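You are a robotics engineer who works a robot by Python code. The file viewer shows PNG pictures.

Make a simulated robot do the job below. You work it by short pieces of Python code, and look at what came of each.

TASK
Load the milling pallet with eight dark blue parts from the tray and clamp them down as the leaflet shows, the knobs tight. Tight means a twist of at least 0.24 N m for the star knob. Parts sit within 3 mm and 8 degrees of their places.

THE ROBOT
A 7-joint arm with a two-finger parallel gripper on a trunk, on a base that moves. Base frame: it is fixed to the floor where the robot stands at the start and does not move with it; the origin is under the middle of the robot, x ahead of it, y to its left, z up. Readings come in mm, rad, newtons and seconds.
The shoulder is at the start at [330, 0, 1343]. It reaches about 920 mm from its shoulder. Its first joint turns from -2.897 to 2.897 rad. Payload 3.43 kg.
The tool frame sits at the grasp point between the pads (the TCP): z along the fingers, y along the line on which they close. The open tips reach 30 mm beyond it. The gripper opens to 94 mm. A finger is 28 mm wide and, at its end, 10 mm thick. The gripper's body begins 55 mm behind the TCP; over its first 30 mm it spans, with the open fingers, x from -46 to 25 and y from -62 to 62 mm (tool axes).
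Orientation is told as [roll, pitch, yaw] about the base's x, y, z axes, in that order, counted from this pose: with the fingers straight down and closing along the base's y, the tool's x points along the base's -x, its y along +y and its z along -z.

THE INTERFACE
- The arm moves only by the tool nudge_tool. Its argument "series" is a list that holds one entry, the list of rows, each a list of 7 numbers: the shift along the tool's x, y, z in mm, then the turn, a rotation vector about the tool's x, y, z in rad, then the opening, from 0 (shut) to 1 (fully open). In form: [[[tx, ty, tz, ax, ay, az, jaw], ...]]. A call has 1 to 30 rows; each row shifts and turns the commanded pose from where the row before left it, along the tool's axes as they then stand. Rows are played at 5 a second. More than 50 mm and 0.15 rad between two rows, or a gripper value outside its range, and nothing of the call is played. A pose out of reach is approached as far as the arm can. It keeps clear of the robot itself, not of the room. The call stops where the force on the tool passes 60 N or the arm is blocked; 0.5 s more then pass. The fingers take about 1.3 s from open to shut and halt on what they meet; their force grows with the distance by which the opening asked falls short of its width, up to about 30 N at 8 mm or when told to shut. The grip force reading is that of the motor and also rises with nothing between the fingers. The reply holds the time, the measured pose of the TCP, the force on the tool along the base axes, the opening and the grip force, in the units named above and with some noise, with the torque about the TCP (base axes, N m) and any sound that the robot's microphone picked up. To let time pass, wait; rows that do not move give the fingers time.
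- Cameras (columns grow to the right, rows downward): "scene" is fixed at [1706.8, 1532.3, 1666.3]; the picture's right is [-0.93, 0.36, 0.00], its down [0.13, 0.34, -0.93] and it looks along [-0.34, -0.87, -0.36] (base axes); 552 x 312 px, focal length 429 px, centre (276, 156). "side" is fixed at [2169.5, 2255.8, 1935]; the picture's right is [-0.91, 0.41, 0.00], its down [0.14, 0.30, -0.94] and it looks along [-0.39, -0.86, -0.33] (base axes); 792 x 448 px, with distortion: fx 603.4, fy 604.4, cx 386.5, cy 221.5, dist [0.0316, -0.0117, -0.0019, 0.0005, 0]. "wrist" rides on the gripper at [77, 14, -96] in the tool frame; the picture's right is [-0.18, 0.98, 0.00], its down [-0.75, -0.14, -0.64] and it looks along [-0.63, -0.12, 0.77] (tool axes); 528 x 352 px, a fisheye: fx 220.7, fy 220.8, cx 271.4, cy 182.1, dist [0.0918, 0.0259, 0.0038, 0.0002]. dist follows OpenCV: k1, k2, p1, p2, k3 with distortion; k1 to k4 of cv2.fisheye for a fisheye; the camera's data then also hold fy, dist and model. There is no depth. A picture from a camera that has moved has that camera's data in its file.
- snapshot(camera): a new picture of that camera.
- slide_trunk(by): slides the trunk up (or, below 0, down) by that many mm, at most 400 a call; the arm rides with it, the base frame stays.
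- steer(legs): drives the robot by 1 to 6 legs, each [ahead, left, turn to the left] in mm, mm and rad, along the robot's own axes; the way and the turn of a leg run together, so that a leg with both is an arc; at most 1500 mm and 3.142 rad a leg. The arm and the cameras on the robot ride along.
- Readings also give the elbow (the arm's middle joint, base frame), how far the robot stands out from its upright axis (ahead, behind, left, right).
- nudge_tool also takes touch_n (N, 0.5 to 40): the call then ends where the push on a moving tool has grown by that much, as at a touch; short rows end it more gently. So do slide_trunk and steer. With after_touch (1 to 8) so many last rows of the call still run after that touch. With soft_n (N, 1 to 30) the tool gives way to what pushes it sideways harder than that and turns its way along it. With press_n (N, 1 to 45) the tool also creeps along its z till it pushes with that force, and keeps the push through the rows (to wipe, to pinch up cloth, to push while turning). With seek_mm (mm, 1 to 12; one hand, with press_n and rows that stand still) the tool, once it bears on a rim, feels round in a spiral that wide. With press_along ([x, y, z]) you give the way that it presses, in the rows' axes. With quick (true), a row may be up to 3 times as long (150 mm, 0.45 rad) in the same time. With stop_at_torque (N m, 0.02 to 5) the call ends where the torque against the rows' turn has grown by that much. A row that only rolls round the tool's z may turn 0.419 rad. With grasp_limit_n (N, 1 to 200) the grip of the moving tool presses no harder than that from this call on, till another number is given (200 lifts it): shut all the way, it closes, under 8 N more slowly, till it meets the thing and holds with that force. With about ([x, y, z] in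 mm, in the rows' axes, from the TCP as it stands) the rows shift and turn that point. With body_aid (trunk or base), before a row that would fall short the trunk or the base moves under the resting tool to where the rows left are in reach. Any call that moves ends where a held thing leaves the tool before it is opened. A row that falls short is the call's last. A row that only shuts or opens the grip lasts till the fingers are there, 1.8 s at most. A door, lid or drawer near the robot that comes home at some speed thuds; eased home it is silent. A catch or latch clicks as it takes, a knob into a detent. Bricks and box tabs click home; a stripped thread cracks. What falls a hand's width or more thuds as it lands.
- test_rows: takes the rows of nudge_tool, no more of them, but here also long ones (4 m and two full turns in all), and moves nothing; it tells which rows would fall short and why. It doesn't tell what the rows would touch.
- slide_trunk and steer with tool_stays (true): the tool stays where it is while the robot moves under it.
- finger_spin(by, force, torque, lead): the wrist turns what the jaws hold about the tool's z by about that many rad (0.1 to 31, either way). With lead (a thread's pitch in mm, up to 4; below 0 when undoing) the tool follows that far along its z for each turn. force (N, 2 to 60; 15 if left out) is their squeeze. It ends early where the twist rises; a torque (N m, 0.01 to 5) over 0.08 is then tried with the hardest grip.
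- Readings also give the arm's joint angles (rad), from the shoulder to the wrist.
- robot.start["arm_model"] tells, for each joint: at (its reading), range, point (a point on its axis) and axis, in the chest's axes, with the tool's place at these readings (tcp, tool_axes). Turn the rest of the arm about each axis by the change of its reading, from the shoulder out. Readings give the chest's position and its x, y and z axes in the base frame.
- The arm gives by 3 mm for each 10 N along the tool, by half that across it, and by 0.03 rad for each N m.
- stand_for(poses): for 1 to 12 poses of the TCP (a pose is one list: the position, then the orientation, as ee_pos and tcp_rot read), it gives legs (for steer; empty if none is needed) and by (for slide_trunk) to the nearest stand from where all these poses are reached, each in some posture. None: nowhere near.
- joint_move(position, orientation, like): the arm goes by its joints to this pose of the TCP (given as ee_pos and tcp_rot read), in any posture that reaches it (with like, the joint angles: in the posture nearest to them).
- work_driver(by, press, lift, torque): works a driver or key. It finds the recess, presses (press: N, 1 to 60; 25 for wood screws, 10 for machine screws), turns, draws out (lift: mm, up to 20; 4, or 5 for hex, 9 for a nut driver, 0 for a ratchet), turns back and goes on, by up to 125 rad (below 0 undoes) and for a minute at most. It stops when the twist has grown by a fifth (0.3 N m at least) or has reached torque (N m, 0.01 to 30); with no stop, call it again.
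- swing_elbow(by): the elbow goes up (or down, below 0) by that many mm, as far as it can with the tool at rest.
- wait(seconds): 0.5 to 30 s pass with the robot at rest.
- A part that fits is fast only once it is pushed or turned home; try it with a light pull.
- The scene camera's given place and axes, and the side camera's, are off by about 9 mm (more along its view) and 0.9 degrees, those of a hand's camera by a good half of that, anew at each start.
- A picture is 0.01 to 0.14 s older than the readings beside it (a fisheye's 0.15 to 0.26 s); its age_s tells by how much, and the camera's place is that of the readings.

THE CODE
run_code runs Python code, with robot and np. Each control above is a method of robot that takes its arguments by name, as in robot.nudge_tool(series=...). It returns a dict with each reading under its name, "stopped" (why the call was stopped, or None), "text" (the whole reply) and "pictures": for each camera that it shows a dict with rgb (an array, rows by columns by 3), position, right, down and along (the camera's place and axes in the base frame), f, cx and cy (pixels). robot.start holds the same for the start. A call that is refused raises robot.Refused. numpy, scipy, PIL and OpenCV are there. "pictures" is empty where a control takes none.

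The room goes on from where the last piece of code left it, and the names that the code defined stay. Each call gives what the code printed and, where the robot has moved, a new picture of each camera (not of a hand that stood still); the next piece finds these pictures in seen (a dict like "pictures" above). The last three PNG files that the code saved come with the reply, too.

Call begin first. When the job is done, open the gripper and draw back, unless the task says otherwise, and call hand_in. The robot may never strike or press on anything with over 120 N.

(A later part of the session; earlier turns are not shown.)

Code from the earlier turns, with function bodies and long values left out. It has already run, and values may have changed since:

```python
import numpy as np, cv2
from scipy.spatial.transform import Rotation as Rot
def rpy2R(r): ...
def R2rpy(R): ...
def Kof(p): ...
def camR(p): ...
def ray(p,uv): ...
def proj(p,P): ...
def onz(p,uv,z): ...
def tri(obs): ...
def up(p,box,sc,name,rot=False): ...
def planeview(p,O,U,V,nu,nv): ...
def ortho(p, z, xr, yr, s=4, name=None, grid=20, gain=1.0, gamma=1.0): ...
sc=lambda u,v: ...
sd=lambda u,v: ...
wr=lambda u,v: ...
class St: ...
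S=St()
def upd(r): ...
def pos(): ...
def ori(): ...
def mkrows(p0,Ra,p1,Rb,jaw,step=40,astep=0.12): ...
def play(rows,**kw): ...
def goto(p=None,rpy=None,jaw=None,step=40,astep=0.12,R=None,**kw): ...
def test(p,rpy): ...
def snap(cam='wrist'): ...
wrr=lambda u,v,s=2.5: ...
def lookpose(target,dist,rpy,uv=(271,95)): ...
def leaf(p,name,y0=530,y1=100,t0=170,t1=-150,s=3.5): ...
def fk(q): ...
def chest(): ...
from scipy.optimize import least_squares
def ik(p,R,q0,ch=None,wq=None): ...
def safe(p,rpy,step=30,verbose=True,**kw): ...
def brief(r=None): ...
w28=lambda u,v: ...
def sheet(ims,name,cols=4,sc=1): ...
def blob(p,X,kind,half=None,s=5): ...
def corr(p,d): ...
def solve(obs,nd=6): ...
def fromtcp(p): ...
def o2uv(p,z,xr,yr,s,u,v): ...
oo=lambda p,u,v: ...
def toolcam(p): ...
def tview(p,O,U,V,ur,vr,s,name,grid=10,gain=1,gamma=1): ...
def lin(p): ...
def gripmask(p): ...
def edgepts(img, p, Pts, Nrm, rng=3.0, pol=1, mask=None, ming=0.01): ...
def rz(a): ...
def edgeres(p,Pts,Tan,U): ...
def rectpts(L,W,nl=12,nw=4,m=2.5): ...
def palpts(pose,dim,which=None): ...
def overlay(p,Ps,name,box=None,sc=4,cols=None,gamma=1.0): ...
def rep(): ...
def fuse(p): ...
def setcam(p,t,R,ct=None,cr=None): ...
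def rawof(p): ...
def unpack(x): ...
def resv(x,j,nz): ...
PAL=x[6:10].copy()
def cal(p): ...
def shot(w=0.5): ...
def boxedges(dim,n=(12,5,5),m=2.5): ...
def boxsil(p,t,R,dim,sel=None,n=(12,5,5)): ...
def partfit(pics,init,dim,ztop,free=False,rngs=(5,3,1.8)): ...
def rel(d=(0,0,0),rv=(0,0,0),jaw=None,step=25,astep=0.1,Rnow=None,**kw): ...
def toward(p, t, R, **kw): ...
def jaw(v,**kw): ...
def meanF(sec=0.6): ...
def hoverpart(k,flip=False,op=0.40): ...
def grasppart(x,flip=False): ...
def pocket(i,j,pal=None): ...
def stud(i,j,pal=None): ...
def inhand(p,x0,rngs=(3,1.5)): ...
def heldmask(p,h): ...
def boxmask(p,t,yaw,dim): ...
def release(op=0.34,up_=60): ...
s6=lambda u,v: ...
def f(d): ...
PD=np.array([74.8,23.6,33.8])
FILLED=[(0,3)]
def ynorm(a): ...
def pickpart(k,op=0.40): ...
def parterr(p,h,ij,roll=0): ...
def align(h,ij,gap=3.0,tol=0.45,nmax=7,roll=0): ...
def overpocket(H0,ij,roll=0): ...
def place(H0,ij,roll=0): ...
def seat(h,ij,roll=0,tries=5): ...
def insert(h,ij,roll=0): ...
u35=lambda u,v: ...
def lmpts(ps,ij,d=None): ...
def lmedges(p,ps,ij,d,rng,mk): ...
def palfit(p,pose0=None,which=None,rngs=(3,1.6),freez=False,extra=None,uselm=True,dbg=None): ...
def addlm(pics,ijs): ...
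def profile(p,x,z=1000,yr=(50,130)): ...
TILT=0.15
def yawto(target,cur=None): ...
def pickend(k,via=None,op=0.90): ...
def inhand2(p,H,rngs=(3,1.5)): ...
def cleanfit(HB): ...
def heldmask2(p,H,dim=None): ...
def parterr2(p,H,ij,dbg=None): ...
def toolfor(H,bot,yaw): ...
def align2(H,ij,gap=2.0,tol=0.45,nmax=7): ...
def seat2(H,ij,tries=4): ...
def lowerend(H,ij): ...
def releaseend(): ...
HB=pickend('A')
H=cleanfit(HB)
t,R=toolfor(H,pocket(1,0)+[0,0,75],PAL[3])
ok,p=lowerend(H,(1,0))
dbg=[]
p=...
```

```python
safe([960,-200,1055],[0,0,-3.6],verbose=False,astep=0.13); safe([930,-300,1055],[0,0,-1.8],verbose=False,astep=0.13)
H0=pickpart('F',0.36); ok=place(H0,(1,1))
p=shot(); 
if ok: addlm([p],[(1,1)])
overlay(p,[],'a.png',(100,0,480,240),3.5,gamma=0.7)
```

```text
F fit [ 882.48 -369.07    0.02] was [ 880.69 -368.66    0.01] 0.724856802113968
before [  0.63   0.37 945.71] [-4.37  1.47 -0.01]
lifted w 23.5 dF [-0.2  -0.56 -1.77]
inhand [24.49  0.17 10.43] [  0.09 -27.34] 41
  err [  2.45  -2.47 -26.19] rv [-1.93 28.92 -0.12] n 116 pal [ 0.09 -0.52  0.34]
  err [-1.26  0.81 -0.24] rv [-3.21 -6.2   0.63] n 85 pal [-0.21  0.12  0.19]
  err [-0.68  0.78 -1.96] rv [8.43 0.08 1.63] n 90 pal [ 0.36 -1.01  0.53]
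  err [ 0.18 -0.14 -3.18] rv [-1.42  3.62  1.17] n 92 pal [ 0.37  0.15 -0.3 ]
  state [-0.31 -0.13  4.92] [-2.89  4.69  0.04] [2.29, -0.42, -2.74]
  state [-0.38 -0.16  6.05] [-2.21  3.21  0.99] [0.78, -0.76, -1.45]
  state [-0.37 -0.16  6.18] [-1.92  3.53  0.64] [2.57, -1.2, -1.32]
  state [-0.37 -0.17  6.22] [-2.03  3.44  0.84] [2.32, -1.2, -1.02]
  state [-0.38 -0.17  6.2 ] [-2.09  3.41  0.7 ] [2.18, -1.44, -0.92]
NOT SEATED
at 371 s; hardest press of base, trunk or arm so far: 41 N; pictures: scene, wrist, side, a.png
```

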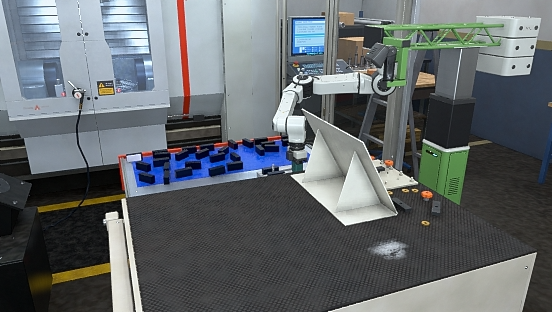

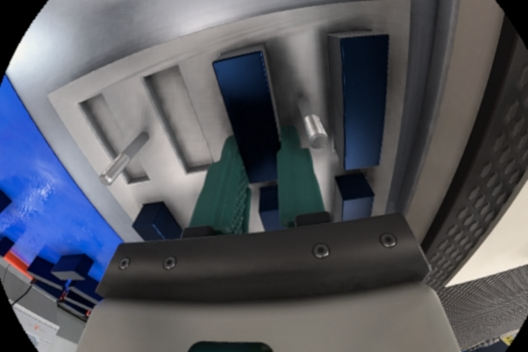

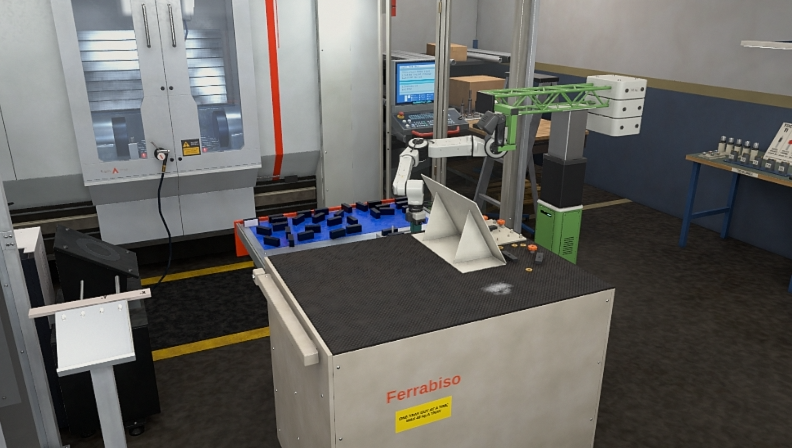

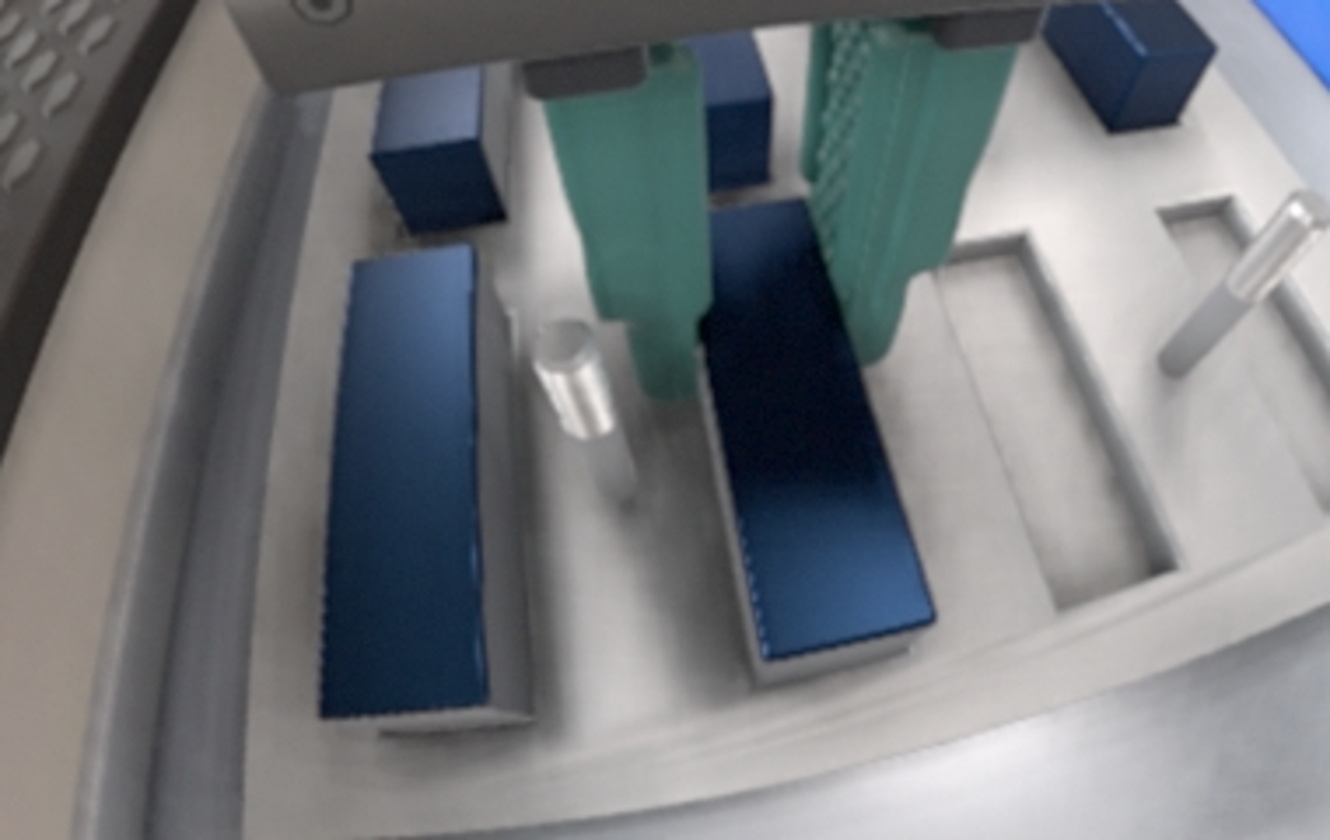

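```python
def inhand(p,x0,rngs=(3.5,1.5)):
    q=toolcam(p); x=np.array(x0,float); img=lin(p)[...,0]; mk=gripmask(p)
    Rf=lambda x:Rot.from_rotvec([0,x[4],x[3]]).as_matrix()
    P0,N0=rectpts(PD[0],PD[1],24,10)
    keep=~((N0[:,1]>0.5)&(P0[:,0]<0)); P0=P0[keep]; N0=N0[keep]
    def pts(y):
        R=Rf(y); N=N0@R.T; return P0@R.T+y[:3],N,np.cross(R[:,2],N)
    for rng in rngs:
        Pp,Nn,Tt=pts(x); U,s_,ok,_=edgepts(img,q,Pp,Nn,rng,1,mk,0.04)
        def f(y):
            Pp,Nn,Tt=pts(y); return np.r_[edgeres(q,Pp[ok],Tt[ok],U[ok])/1.5,(y[2]-x0[2])/0.7,y[4]/0.004,y[3]/0.005,y[1]/0.5]
        s=least_squares(f,x,loss='soft_l1',f_scale=0.5,x_scale='jac'); x=s.x
    return x,int(ok.sum()),(q,Pp,U[ok])
brief(); p=shot(); h,n_,dbg=inhand(p,np.r_[24,0,H0[2],0,0]); print(h[:3],h[3:]*1000)
overlay(p,[dbg[2],proj(dbg[0],dbg[1])],'a.png',(190,30,330,200),6,gamma=0.7)
err,rv,ps,n2,bot=parterr(p,h,(1,1)); print(err,rv*1000)
rel(np.r_[err[:2]*0.5,0.5]-np.cross(rv,bot-p['T']),rv,Rnow=p['Rt'],astep=0.01)
rel((0,0,-6),step=1.5,touch_n=4)
ok,p=seat(h,(1,1)); print(ok); brief()
```

```text
t 371.1 pos [1024.3, -9.5, 960.8] rot [0.001, 0.024, 0.05] F [1.7, -1.5, -1.4] T [-0.07, -0.12, 0.01] w 23.5 g 30.4 q [0.483, 1.541, -1.873, 1.482, -1.553, 1.281, -2.208] elb [878.7, -288.0, 1263.0]
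   | mean force: [2.28, -1.09, -0.79]
[24.57  0.09 11.26] [0.37 0.4 ]
[ 0.67 -0.03  7.  ] [ -0.43 -24.4    0.94]
  state [ 0.64 -0.    7.75] [-5.67 -0.32  0.97] [2.54, -0.72, -0.35]
True
t 374.1 pos [1024.7, -9.3, 959.3] rot [0.006, 0.0, 0.05] F [2.3, -0.5, -1.6] T [-0.04, -0.09, 0.02] w 23.5 g 30.1 q [0.492, 1.546, -1.874, 1.506, -1.574, 1.264, -2.185] elb [881.3, -288.9, 1263.6]
   | mean force: [2.54, -0.72, -0.35]
at 374 s; hardest press of base, trunk or arm so far: 41 N; pictures: scene, wrist, side, a.png
```

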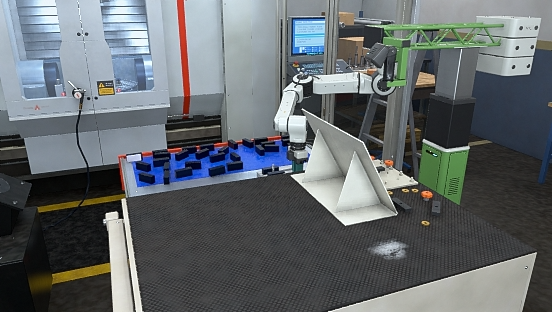

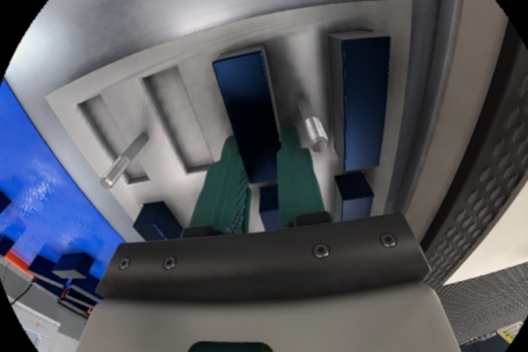

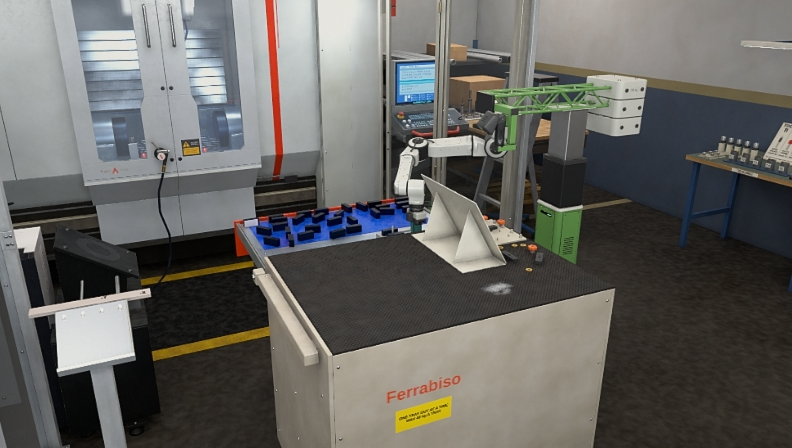

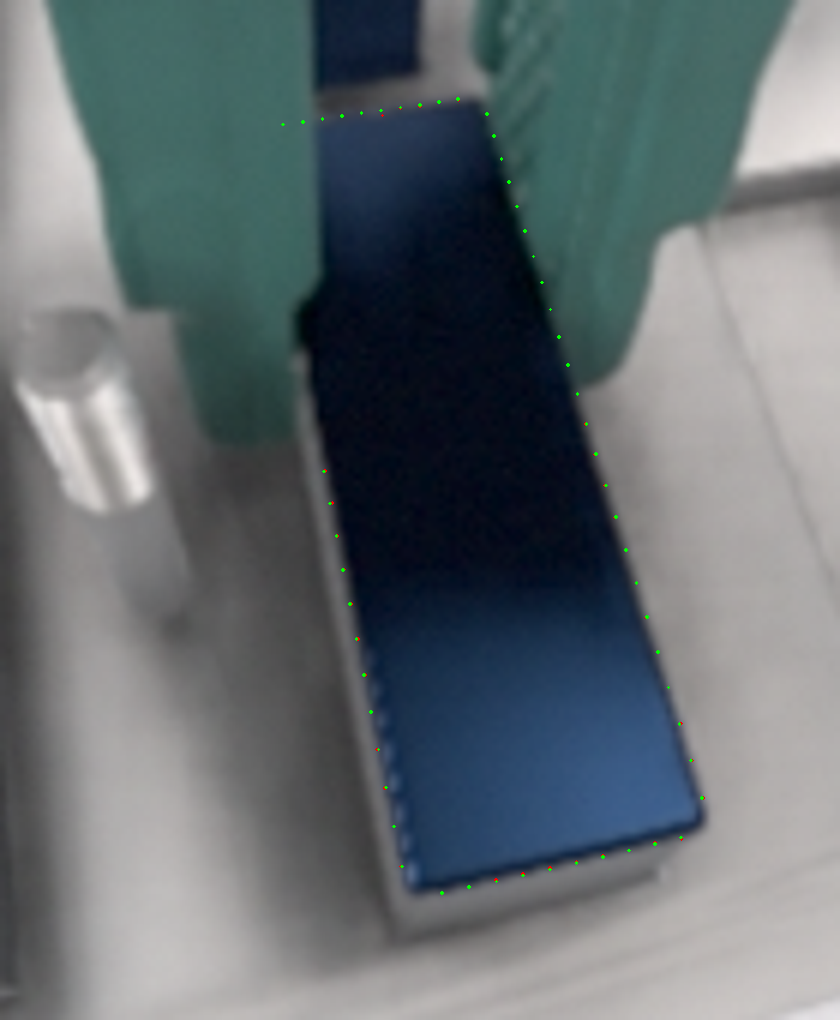

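```python
release(); FILLED.append((1,1)); p=shot(); addlm([p],[(1,1),(1,0)])
H0=pickpart('G',0.40); ok=place(H0,(1,2))
p=shot()
if ok: addlm([p],[(1,2)])
overlay(p,[],'a.png',(100,0,480,240),3.5,gamma=0.7)
```

```text
LM (1, 1) [-0.54 -0.22] 0.0031 37 0.21444136252877596
LM (1, 0) [ 0.42 -0.91] 0.0027 37 0.1645926863929805
G fit [ 862.45 -414.83    0.01] was [ 860.12 -414.95    0.01] 0.7687854392260239
before [ -0.02  -0.68 946.23] [-0.18 -3.64  7.05]
lifted w 23.3 dF [-0.07  0.16 -1.99]
inhand [23.98  0.02 10.97] [-0.02  0.15] 37
  err [  2.09   0.83 -24.6 ] rv [ 1.29 -0.38 -3.12] n 111 pal [-0.15  0.15  0.67]
  err [-1.22  0.21 -1.68] rv [ 0.3  -1.17 -2.75] n 97 pal [-0.24 -0.36  0.11]
  err [-0.14  0.72 -1.8 ] rv [ 1.41 -0.8  -3.45] n 91 pal [-0.35 -0.06  0.21]
  err [-0.17  0.75 -1.83] rv [ 1.36 -0.8  -3.04] n 92 pal [-0.39 -0.01  0.18]
  err [ 0.56  0.37 -1.92] rv [ 1.78 -1.78 -3.02] n 94 pal [-0.29 -0.28  0.97]
  err [-0.13  0.5  -1.98] rv [ 1.37 -1.14 -3.21] n 93 pal [ 0.38 -0.57  0.32]
  err [-0.18  0.47 -1.98] rv [ 1.38 -1.14 -3.17] n 93 pal [ 0.28 -0.61  0.32]
  state [-0.21  0.18  8.42] [ 0.7  -1.36 -1.73] [0.0, -0.53, -1.3]
t 407.2 pos [1027.2, -60.8, 1043.5] rot [-0.002, 0.001, 0.053] F [0.8, -1.8, -0.1] T [-0.04, 0.01, 0.0] w 32.4 g 0.1 q [0.63, 1.684, -1.794, 1.592, -1.459, 1.349, -2.271] elb [855.9, -333.5, 1316.2]
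LM (1, 2) [-0.05 -0.37] 0.0037 37 0.21121750568138692
at 408 s; hardest press of base, trunk or arm so far: 41 N; pictures: scene, wrist, side, a.png
```

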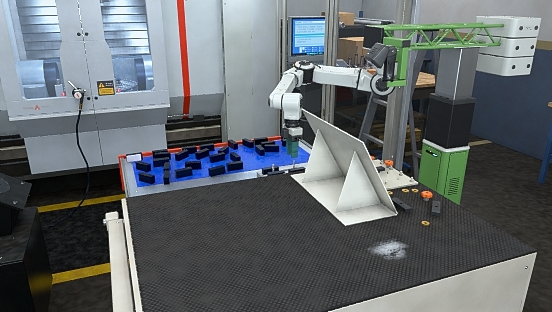

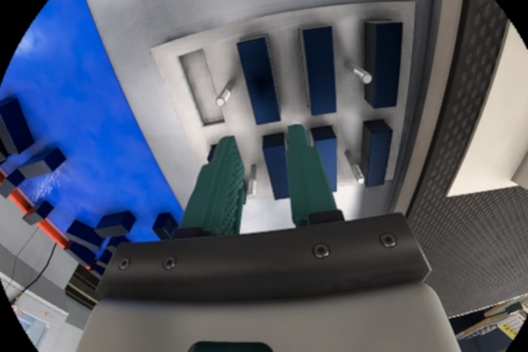

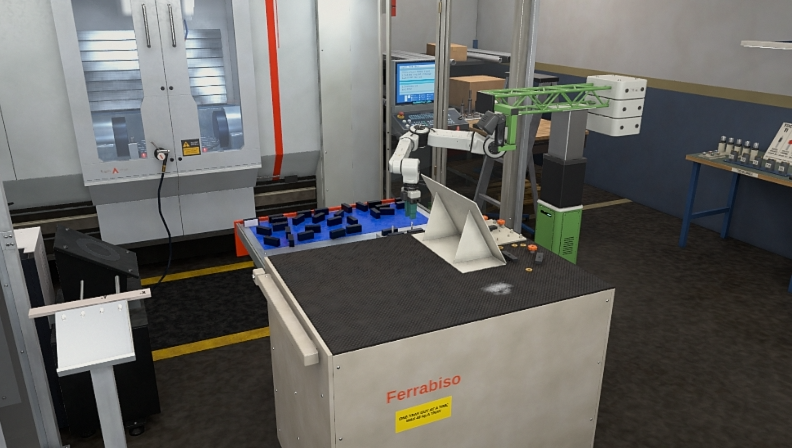

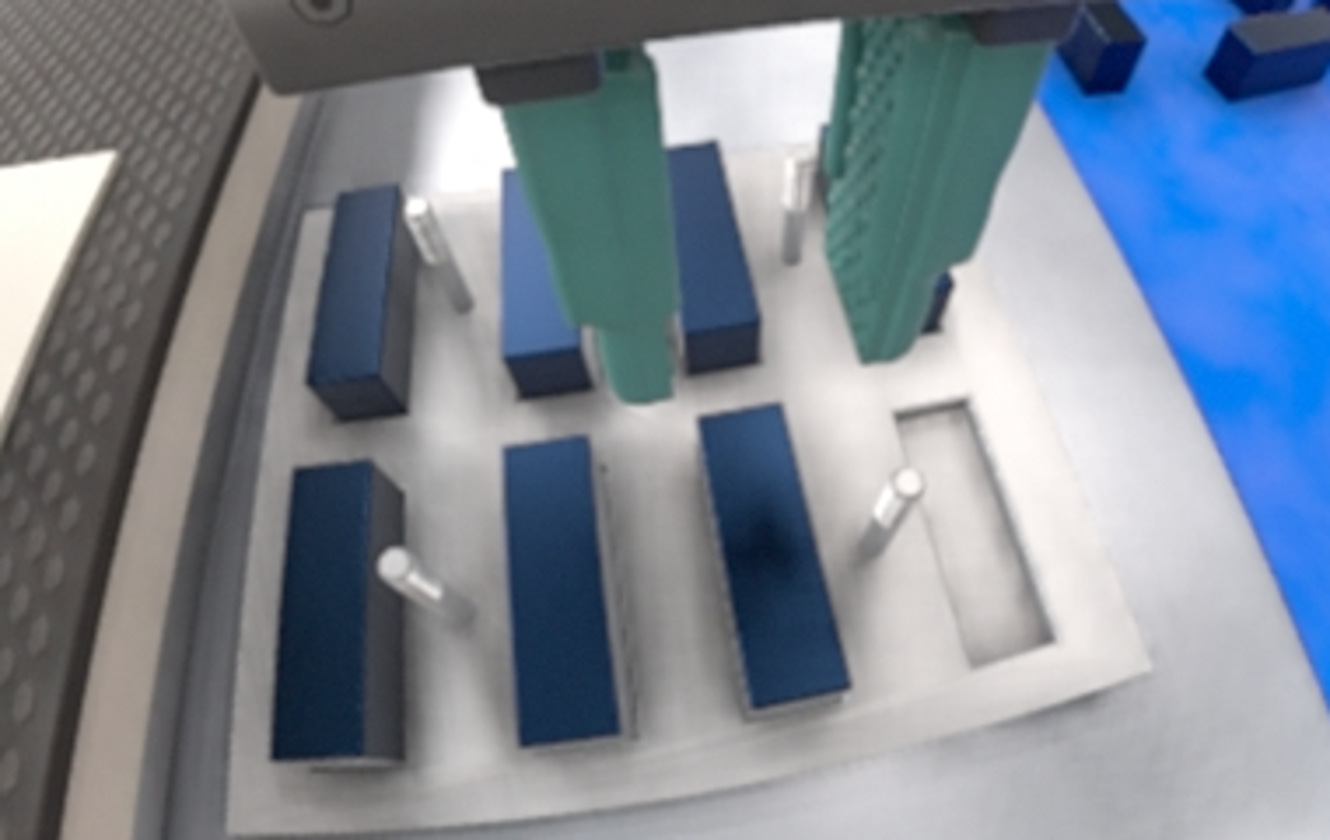

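```python
print(test([883,-487,1045],[0,0,0.05]))
H0=pickpart('H',0.40); brief(); ok=place(H0,(1,3))
p=shot()
if ok: addlm([p],[(1,3)])
overlay(p,[],'a.png',(100,0,480,240),3.5,gamma=0.7)
```

```text
would fall short: row 11, 12 (row 11: joint 7 at its end (1 is at the shoulder); short by 26.0 mm and 0.0 rad; another posture of the arm reaches the last pose; with body_aid the robot looks for a place from which the rows are in reach)
NOT MOVED [ 883.34 -486.75 1045.  ] would fall short: row 11, 12 (row 11: joint 7 at its end (1 is at the shoulder); short by 22.0 mm and 0.017 rad; another posture of the arm reaches the last pose; with body_aid the robot looks for a place from which the rows are in reach)
Traceback (most recent call last):
  File "code59", line 2, in <module>
    H0=pickpart('H',0.40); brief(); ok=place(H0,(1,3))
  File "code43", line 9, in pickpart
    safe(g+[0,0,1045],[0,0,x[2]],jaw=op,step=40,astep=0.13,verbose=False)
    ~~~~^^^^^^^^^^^^^^^^^^^^^^^^^^^^^^^^^^^^^^^^^^^^^^^^^^^^^^^^^^^^^^^^^
  File "code16", line 3, in safe
    if not t.startswith('every'): print('NOT MOVED',p,t); raise RuntimeError('reach')
                                                          ^^^^^^^^^^^^^^^^^^^^^^^^^^^
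RuntimeError: reach
at 408 s; hardest press of base, trunk or arm so far: 41 N; pictures: scene, wrist, side
```

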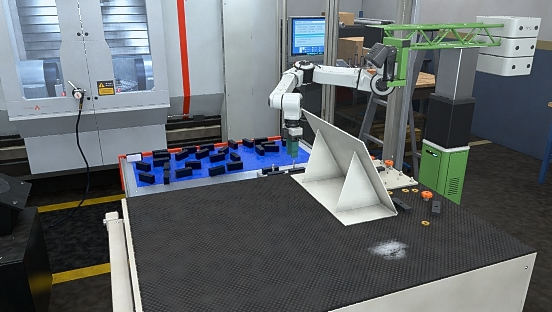

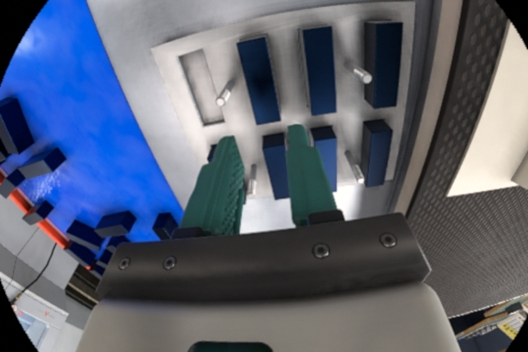

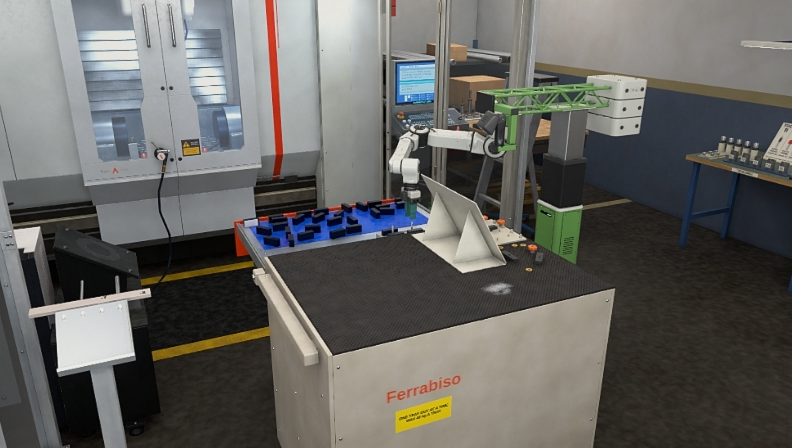

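```python
_yn=ynorm
ynorm=lambda a:_yn(a)-np.pi
safe([930,-300,1050],[0,0,-1.6],verbose=False,astep=0.13)
H0=pickpart('H',0.40); brief(); ynorm=_yn
safe([930,-300,1050],[0,0,-1.6],verbose=False,astep=0.13)
ok=place(H0,(1,3))
p=shot()
if ok: addlm([p],[(1,3)])
overlay(p,[],'a.png',(100,0,480,240),3.5,gamma=0.7)
```

```text
H fit [ 859.6  -486.88   -3.1 ] was [ 861.37 -487.88   -3.09] 0.5226646853369841
before [  1.13  -0.16 947.43] [ 0.41 -5.13  1.61]
lifted w 23.4 dF [ 0.87  0.38 -1.71]
t 422.3 pos [839.3, -483.7, 1047.1] rot [0.0, 0.005, -3.096] F [0.0, 0.1, -1.4] T [0.01, 0.04, -0.02] w 23.4 g 30.1 q [1.665, 1.862, -1.953, 1.752, -1.333, 1.152, -0.077] elb [531.4, -504.2, 1378.7]
inhand [22.91  0.09 11.68] [ 0.02 -0.2 ] 38
  err [  0.95   0.26 -22.43] rv [-2.01 -0.25 -5.09] n 101 pal [ 0.15 -0.22  1.05]
  err [ 0.2   0.46 -3.21] rv [ 6.49 -3.39  4.32] n 72 pal [ 0.66 -0.05  0.67]
  err [-0.54 -0.35 -2.31] rv [-0.66  0.66 -4.09] n 70 pal [-0.24 -0.06  0.45]
  err [ 0.23  0.24 -2.26] rv [-1.86  0.45 -4.07] n 68 pal [0.08 0.29 0.88]
  state [-0.1   0.13  8.77] [ 0.33  0.39 -3.64] [0.95, -1.16, -1.4]
t 441.6 pos [1026.6, -121.6, 1046.6] rot [-0.001, 0.0, 0.054] F [-0.6, -0.7, 0.6] T [0.0, 0.03, -0.03] w 32.2 g 0.1 q [0.766, 1.691, -1.792, 1.62, -1.459, 1.344, -2.381] elb [826.3, -374.1, 1319.5]
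LM (1, 3) [-0.23 -0.39] 0.0058 37 0.20449428456101248
at 442 s; hardest press of base, trunk or arm so far: 41 N; pictures: scene, wrist, side, a.png
```

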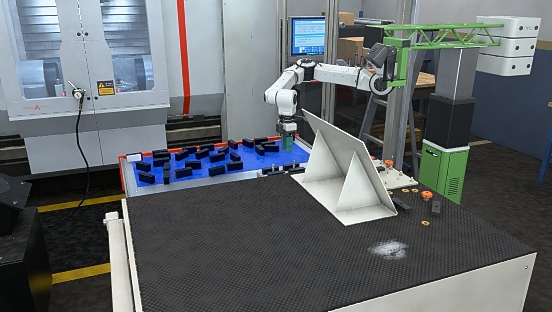

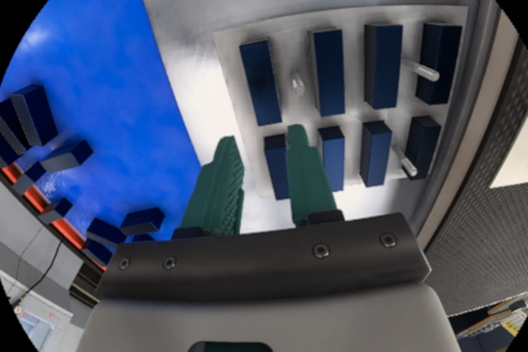

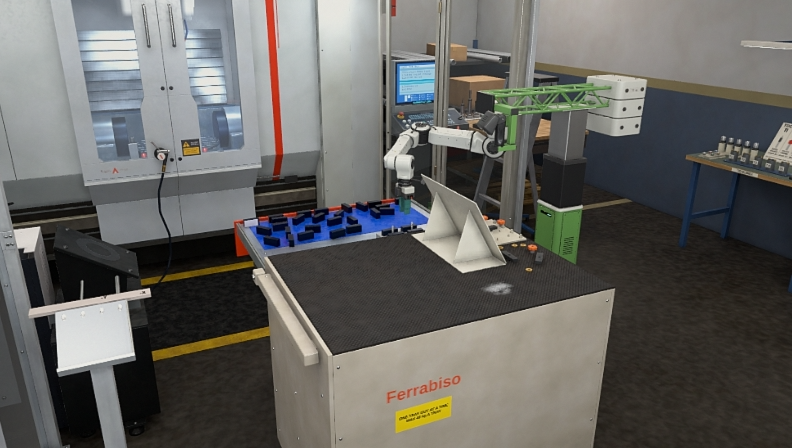

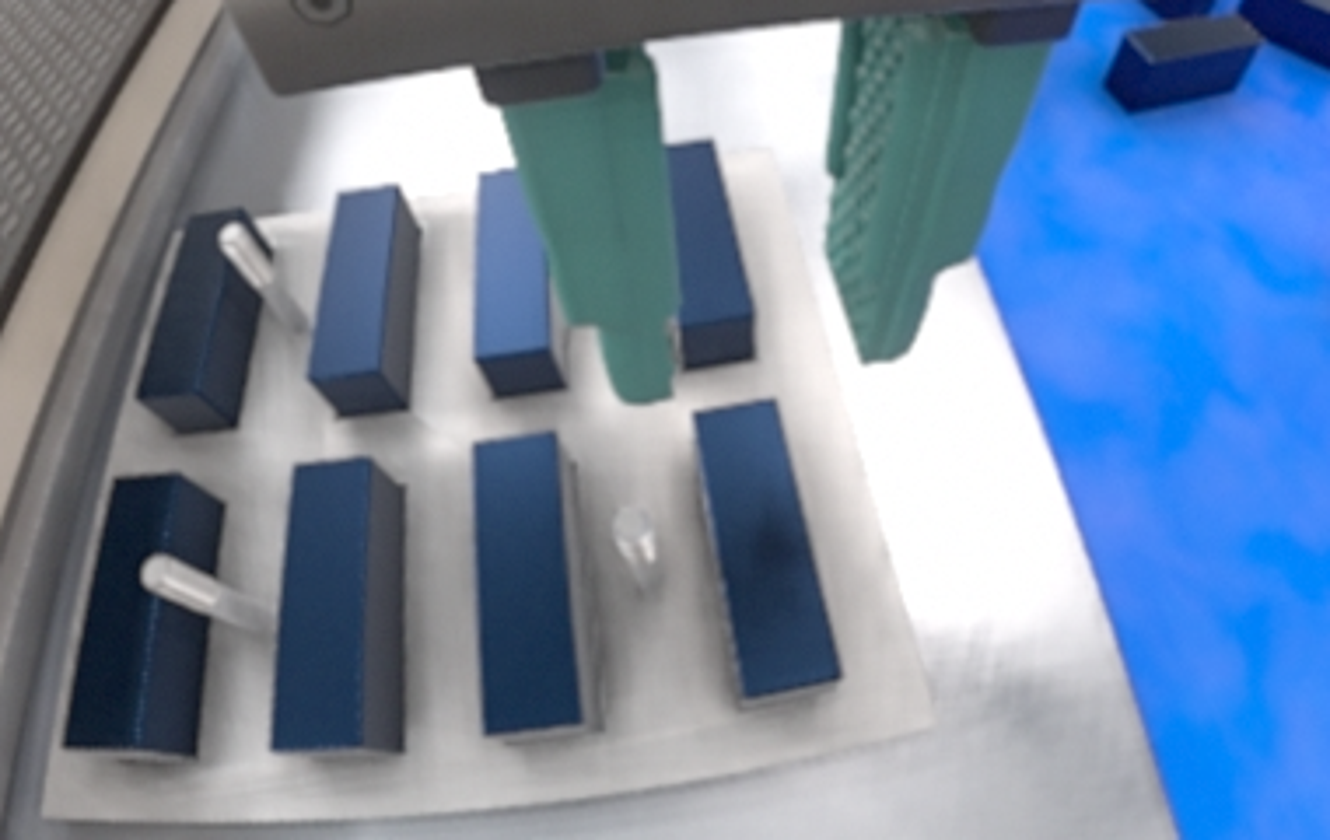

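```python
PV2=[]
for q,yw in (([1060,-90,1050],0.0),([1120,-20,1050],0.0),([1040,-15,1050],0.0),([1040,-130,1050],-0.9),(None,None),([1050,-100,1060],-3.14),([1050,-80,1050],-4.66),([1050,0,1050],-4.66)):
    if q is None: safe([1040,-150,1060],[0,0,-2.0],verbose=False,astep=0.13); continue
    safe(q,[0,0,yw],jaw=1.0,verbose=False,astep=0.13); PV2.append(shot())
for it in range(2): addlm(PV2,FILLED)
def rebase(p,ps):
    # camera pose re-expressed so that the pallet lies exactly at PAL
    Rd=rz(PAL[3]-ps[3]); return setcam(p,PAL[:3]+Rd@(p['T']-ps[:3]),Rd@p['Rt'])
PR=[]
for p in PV2:
    ps,n2,e=palfit(p,freez=True); print(ps[:3]-PAL[:3],round(ps[3]-PAL[3],4),n2,round(e,2)); PR.append(rebase(p,ps))
ims=[]
for ij in ((0,0),(0,1),(1,0),(1,1)):
    for p in PR:
        c=stud(*ij); ims.append(tview(p,[c[0],c[1],975],[0,-1,0],[-1,0,0],(-10,10),(-10,10),10,None,grid=5))
sheet(ims,'a.png',7)
```

```text
LM (0, 3) [ 0.64 -0.11] 0.0034 122 0.10953683967224152
LM (0, 2) [-0.41 -0.25] 0.0088 172 0.13279346790028843
LM (0, 1) [ 0.01 -0.38] 0.0067 149 0.1085226748181969
LM (0, 0) [ 0.04 -0.9 ] 0.0004 110 0.11145077650915403
LM (1, 0) [ 0.16 -0.81] 0.003 70 0.13641081781990994
LM (1, 1) [-0.57 -0.27] 0.005 95 0.10540214248724124
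LM (1, 2) [-0.08 -0.39] 0.0035 152 0.14397430187494664
LM (1, 3) [-0.24 -0.19] 0.0033 157 0.1183426235986743
LM (0, 3) [ 0.66 -0.13] 0.0028 122 0.0964088800949275
LM (0, 2) [-0.37 -0.26] 0.0088 172 0.11890135406884418
LM (0, 1) [ 0.04 -0.39] 0.0068 149 0.11408060458989941
LM (0, 0) [ 0.04 -0.87] 0.0009 110 0.1159964241908672
LM (1, 0) [ 0.15 -0.78] 0.0029 70 0.14330304693207463
LM (1, 1) [-0.6  -0.26] 0.0047 95 0.1088788608274561
LM (1, 2) [-0.1  -0.39] 0.0035 152 0.167653604458173
LM (1, 3) [-0.26 -0.18] 0.0023 157 0.11876825524370915
[-0.11 -0.56 -0.06] 0.0004 153 0.11
[ 0.07 -0.29  0.02] -0.002 133 0.1
[-0.34 -0.16 -0.56] -0.0004 165 0.14
[ 0.52 -0.89 -0.23] -0.0017 109 0.11
[-0.53  0.04 -0.32] -0.0008 150 0.13
[ 0.06 -0.75 -0.46] 0.0004 141 0.13
[ 0.19 -0.34 -0.25] -0.0011 147 0.14
at 459 s; hardest press of base, trunk or arm so far: 41 N; pictures: scene, wrist, side, a.png
```

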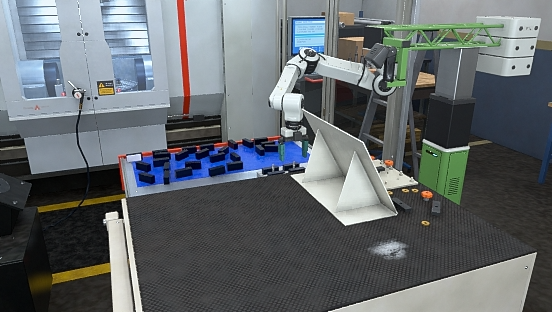

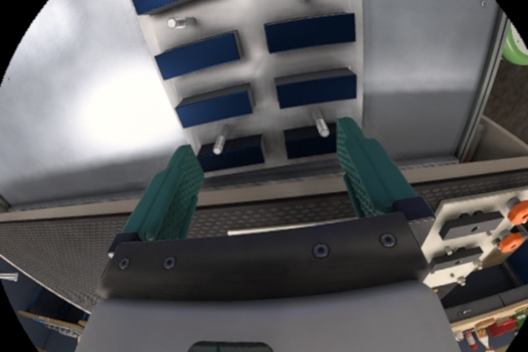

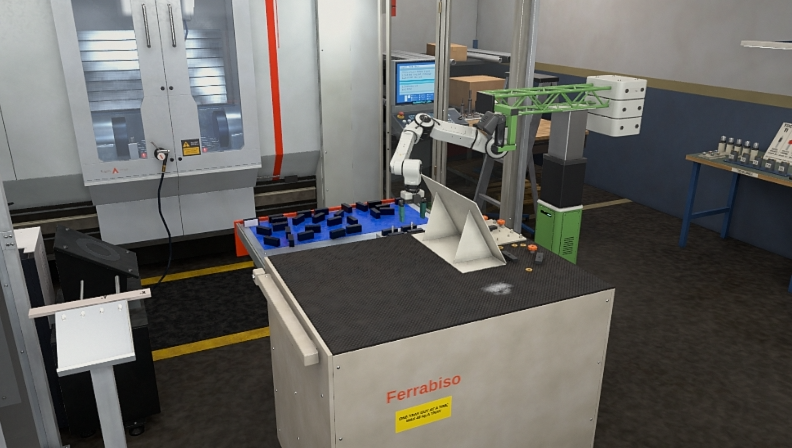

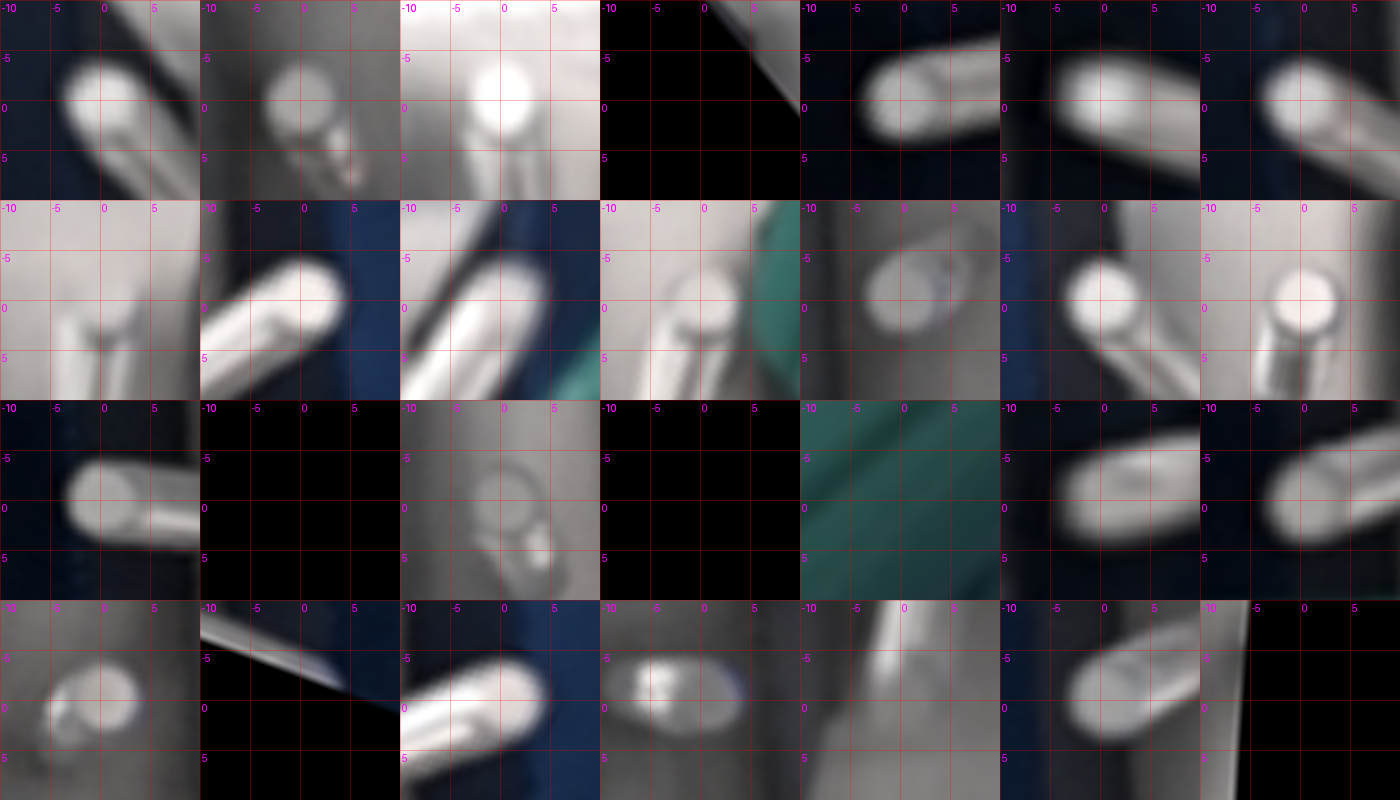

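```python
STA=np.array([207.,-138.]); STB=np.array([95.,330.])
def basexy(): return np.array(S.last['robot x, y, heading'])
def drive(st):
    b=basexy(); d=rz(-b[2])[:2,:2]@(st-b[:2])
    r=upd(robot.steer(legs=[[float(d[0]),float(d[1]),float(-b[2])]]))
    if r['stopped']: brief(); raise RuntimeError('base')
    print('base',r['robot x, y, heading'],'tcp',r['ee_pos'],'w',r['width'])
def carry(yaw,z=1130,**kw):
    b=basexy(); safe([b[0]+330+330,b[1],z],[0,0,yaw],verbose=False,astep=0.13,**kw)
safe([1000,-100,1100],[0,0,-3.6],verbose=False,astep=0.13); carry(-2.0)
r=upd(robot.slide_trunk(by=float(1350-S.last['chest position'][2]),tool_stays=True)); brief()
drive(STB); brief()
HV=[]
for q,yw in (([790,220,1110],0.0),([840,150,1110],0.0),([800,330,1110],-1.5),([790,500,1100],-0.8),([830,480,1100],0.0),([800,430,1100],0.6)):
    safe(q,[0,0,yw],astep=0.13); HV.append(shot())
sheet(HV,'a.png',3)
```

```text
t 465.8 pos [867.0, -137.6, 1126.1] rot [-0.002, 0.012, -1.999] F [-0.7, -0.2, -0.1] T [-0.02, 0.0, -0.02] w 93.9 g 0.2 q [1.025, 1.801, -1.782, 2.192, -1.497, 1.257, -0.024] elb [752.8, -433.4, 1423.9]
base [87.2, 342.9, 0.006] tcp [748.7, 349.6, 1125.5] w 93.9
t 469.2 pos [748.7, 349.6, 1125.5] rot [-0.003, 0.008, -1.982] F [-0.5, -0.1, -0.2] T [-0.01, 0.0, 0.0] w 93.9 g 0.0 q [1.026, 1.801, -1.78, 2.192, -1.497, 1.257, -0.024] elb [638.8, 53.6, 1430.3]
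t 473.3 pos [788.3, 220.7, 1112.6] rot [0.007, -0.002, -0.002] F [0.4, -0.4, -0.1] T [-0.01, -0.02, -0.02] w 93.9 g 0.1 q [1.288, 1.724, -1.787, 1.988, -1.511, 1.307, -2.461] elb [558.1, 0.3, 1398.9]
t 474.8 pos [840.0, 151.9, 1108.7] rot [0.001, 0.003, -0.002] F [-0.7, -0.7, -0.1] T [0.01, -0.01, -0.05] w 93.9 g 0.1 q [1.285, 1.698, -1.796, 1.721, -1.473, 1.333, -2.726] elb [558.9, -2.3, 1387.7]
t 478.3 pos [800.5, 328.3, 1110.8] rot [-0.001, -0.005, -1.496] F [-0.1, -0.8, -0.3] T [0.01, 0.04, 0.01] w 93.9 g 0.0 q [1.0, 1.763, -1.822, 2.011, -1.501, 1.269, -0.665] elb [650.1, 53.8, 1412.0]
t 480.4 pos [790.1, 500.6, 1098.2] rot [0.001, 0.0, -0.798] F [0.1, 0.1, 0.0] T [-0.01, 0.01, 0.02] w 93.9 g 0.1 q [0.539, 1.702, -1.812, 1.93, -1.532, 1.299, -0.969] elb [753.5, 184.0, 1391.0]
t 482.7 pos [831.1, 479.0, 1101.1] rot [-0.001, 0.0, -0.002] F [-0.6, -0.7, -0.5] T [-0.02, 0.01, 0.03] w 93.9 g 0.1 q [0.583, 1.686, -1.799, 1.824, -1.513, 1.323, -1.915] elb [749.8, 170.3, 1385.1]
t 484.7 pos [800.3, 432.0, 1100.8] rot [0.001, -0.005, 0.6] F [-0.2, -0.5, 0.2] T [-0.02, 0.01, -0.03] w 93.9 g 0.1 q [0.735, 1.698, -1.798, 1.976, -1.545, 1.307, -2.512] elb [718.5, 121.7, 1389.6]
at 485 s; hardest press of base, trunk or arm so far: 41 N; pictures: scene, wrist, side, a.png
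```

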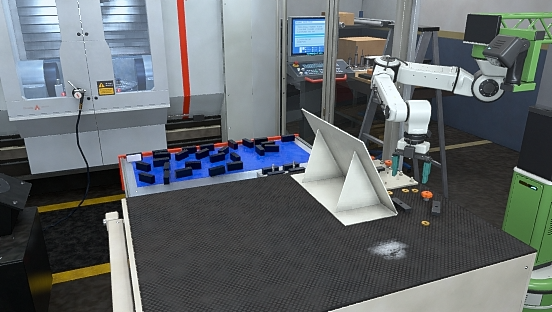

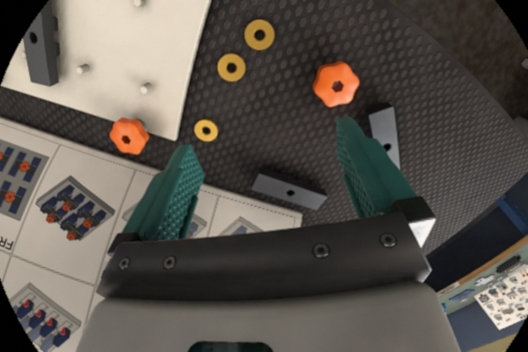

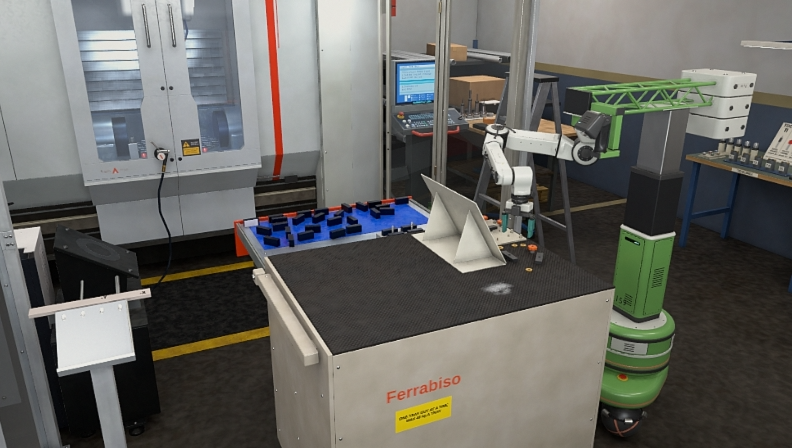

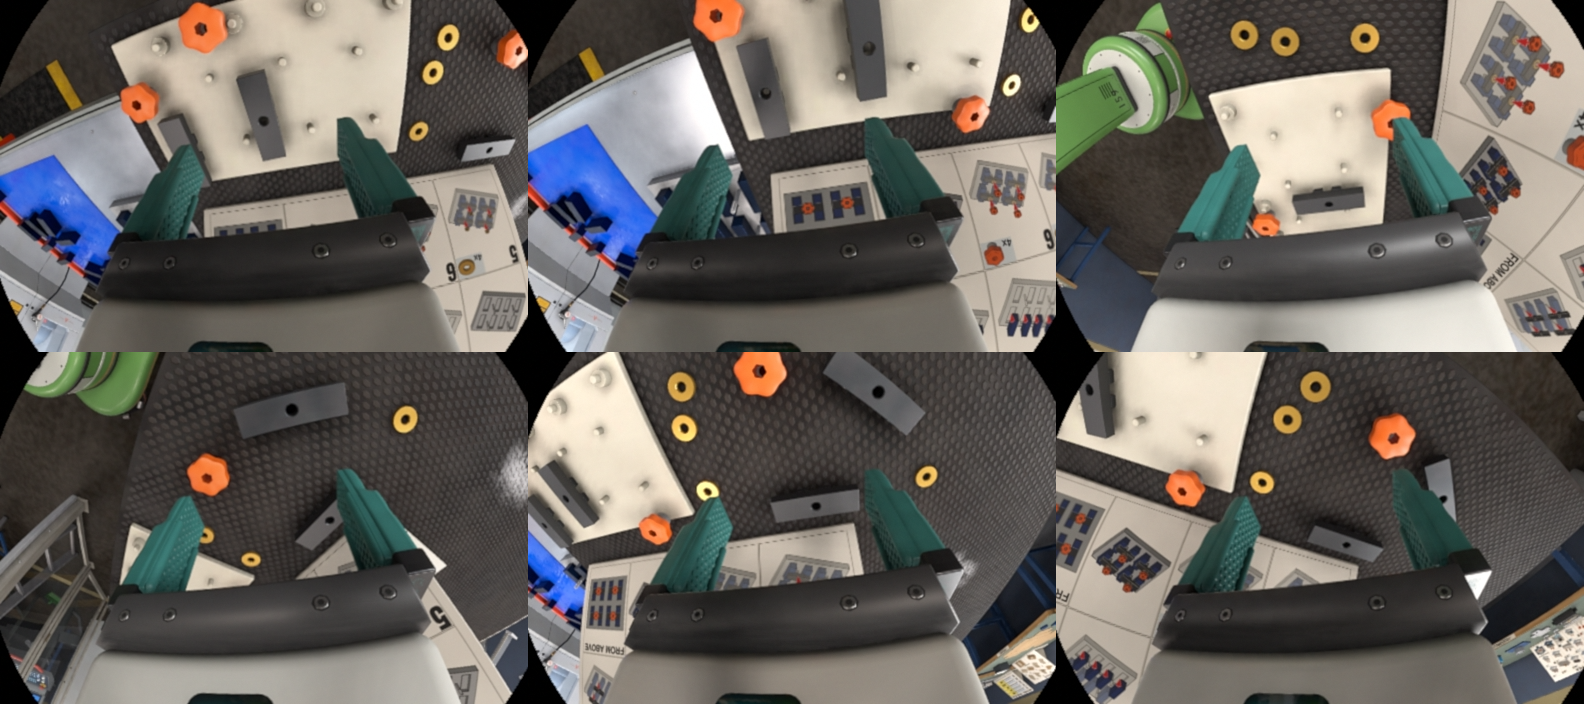

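```python
A_=tview(HV[0],[0,0,1027.5],[0,-1,0],[-1,0,0],(-270,-80),(-890,-690),4.2,None,grid=10)
B_=tview(HV[1],[0,0,1027.5],[0,-1,0],[-1,0,0],(-270,-80),(-890,-690),4.2,None,grid=10)
sheet([A_,B_],'a.png',2)
A_=tview(HV[3],[0,0,1017.5],[0,-1,0],[-1,0,0],(-620,-430),(-920,-720),4.2,None,grid=10,gamma=0.7)
B_=tview(HV[4],[0,0,1017.5],[0,-1,0],[-1,0,0],(-620,-430),(-920,-720),4.2,None,grid=10,gamma=0.7)
sheet([A_,B_],'b.png',2)
A_=tview(HV[2],[795,229.5,0],[1,0,0],[0,0,-1],(-60,60),(-1045,-995),10,None,grid=5,gamma=0.7)
B_=tview(PV2[-1],[816,122,0],[1,0,0],[0,0,-1],(-60,60),(-1045,-995),10,None,grid=5,gamma=0.7)
sheet([A_,B_],'c.png',1)
```

```text
at 485 s; hardest press of base, trunk or arm so far: 41 N; pictures: a.png, b.png, c.png
```

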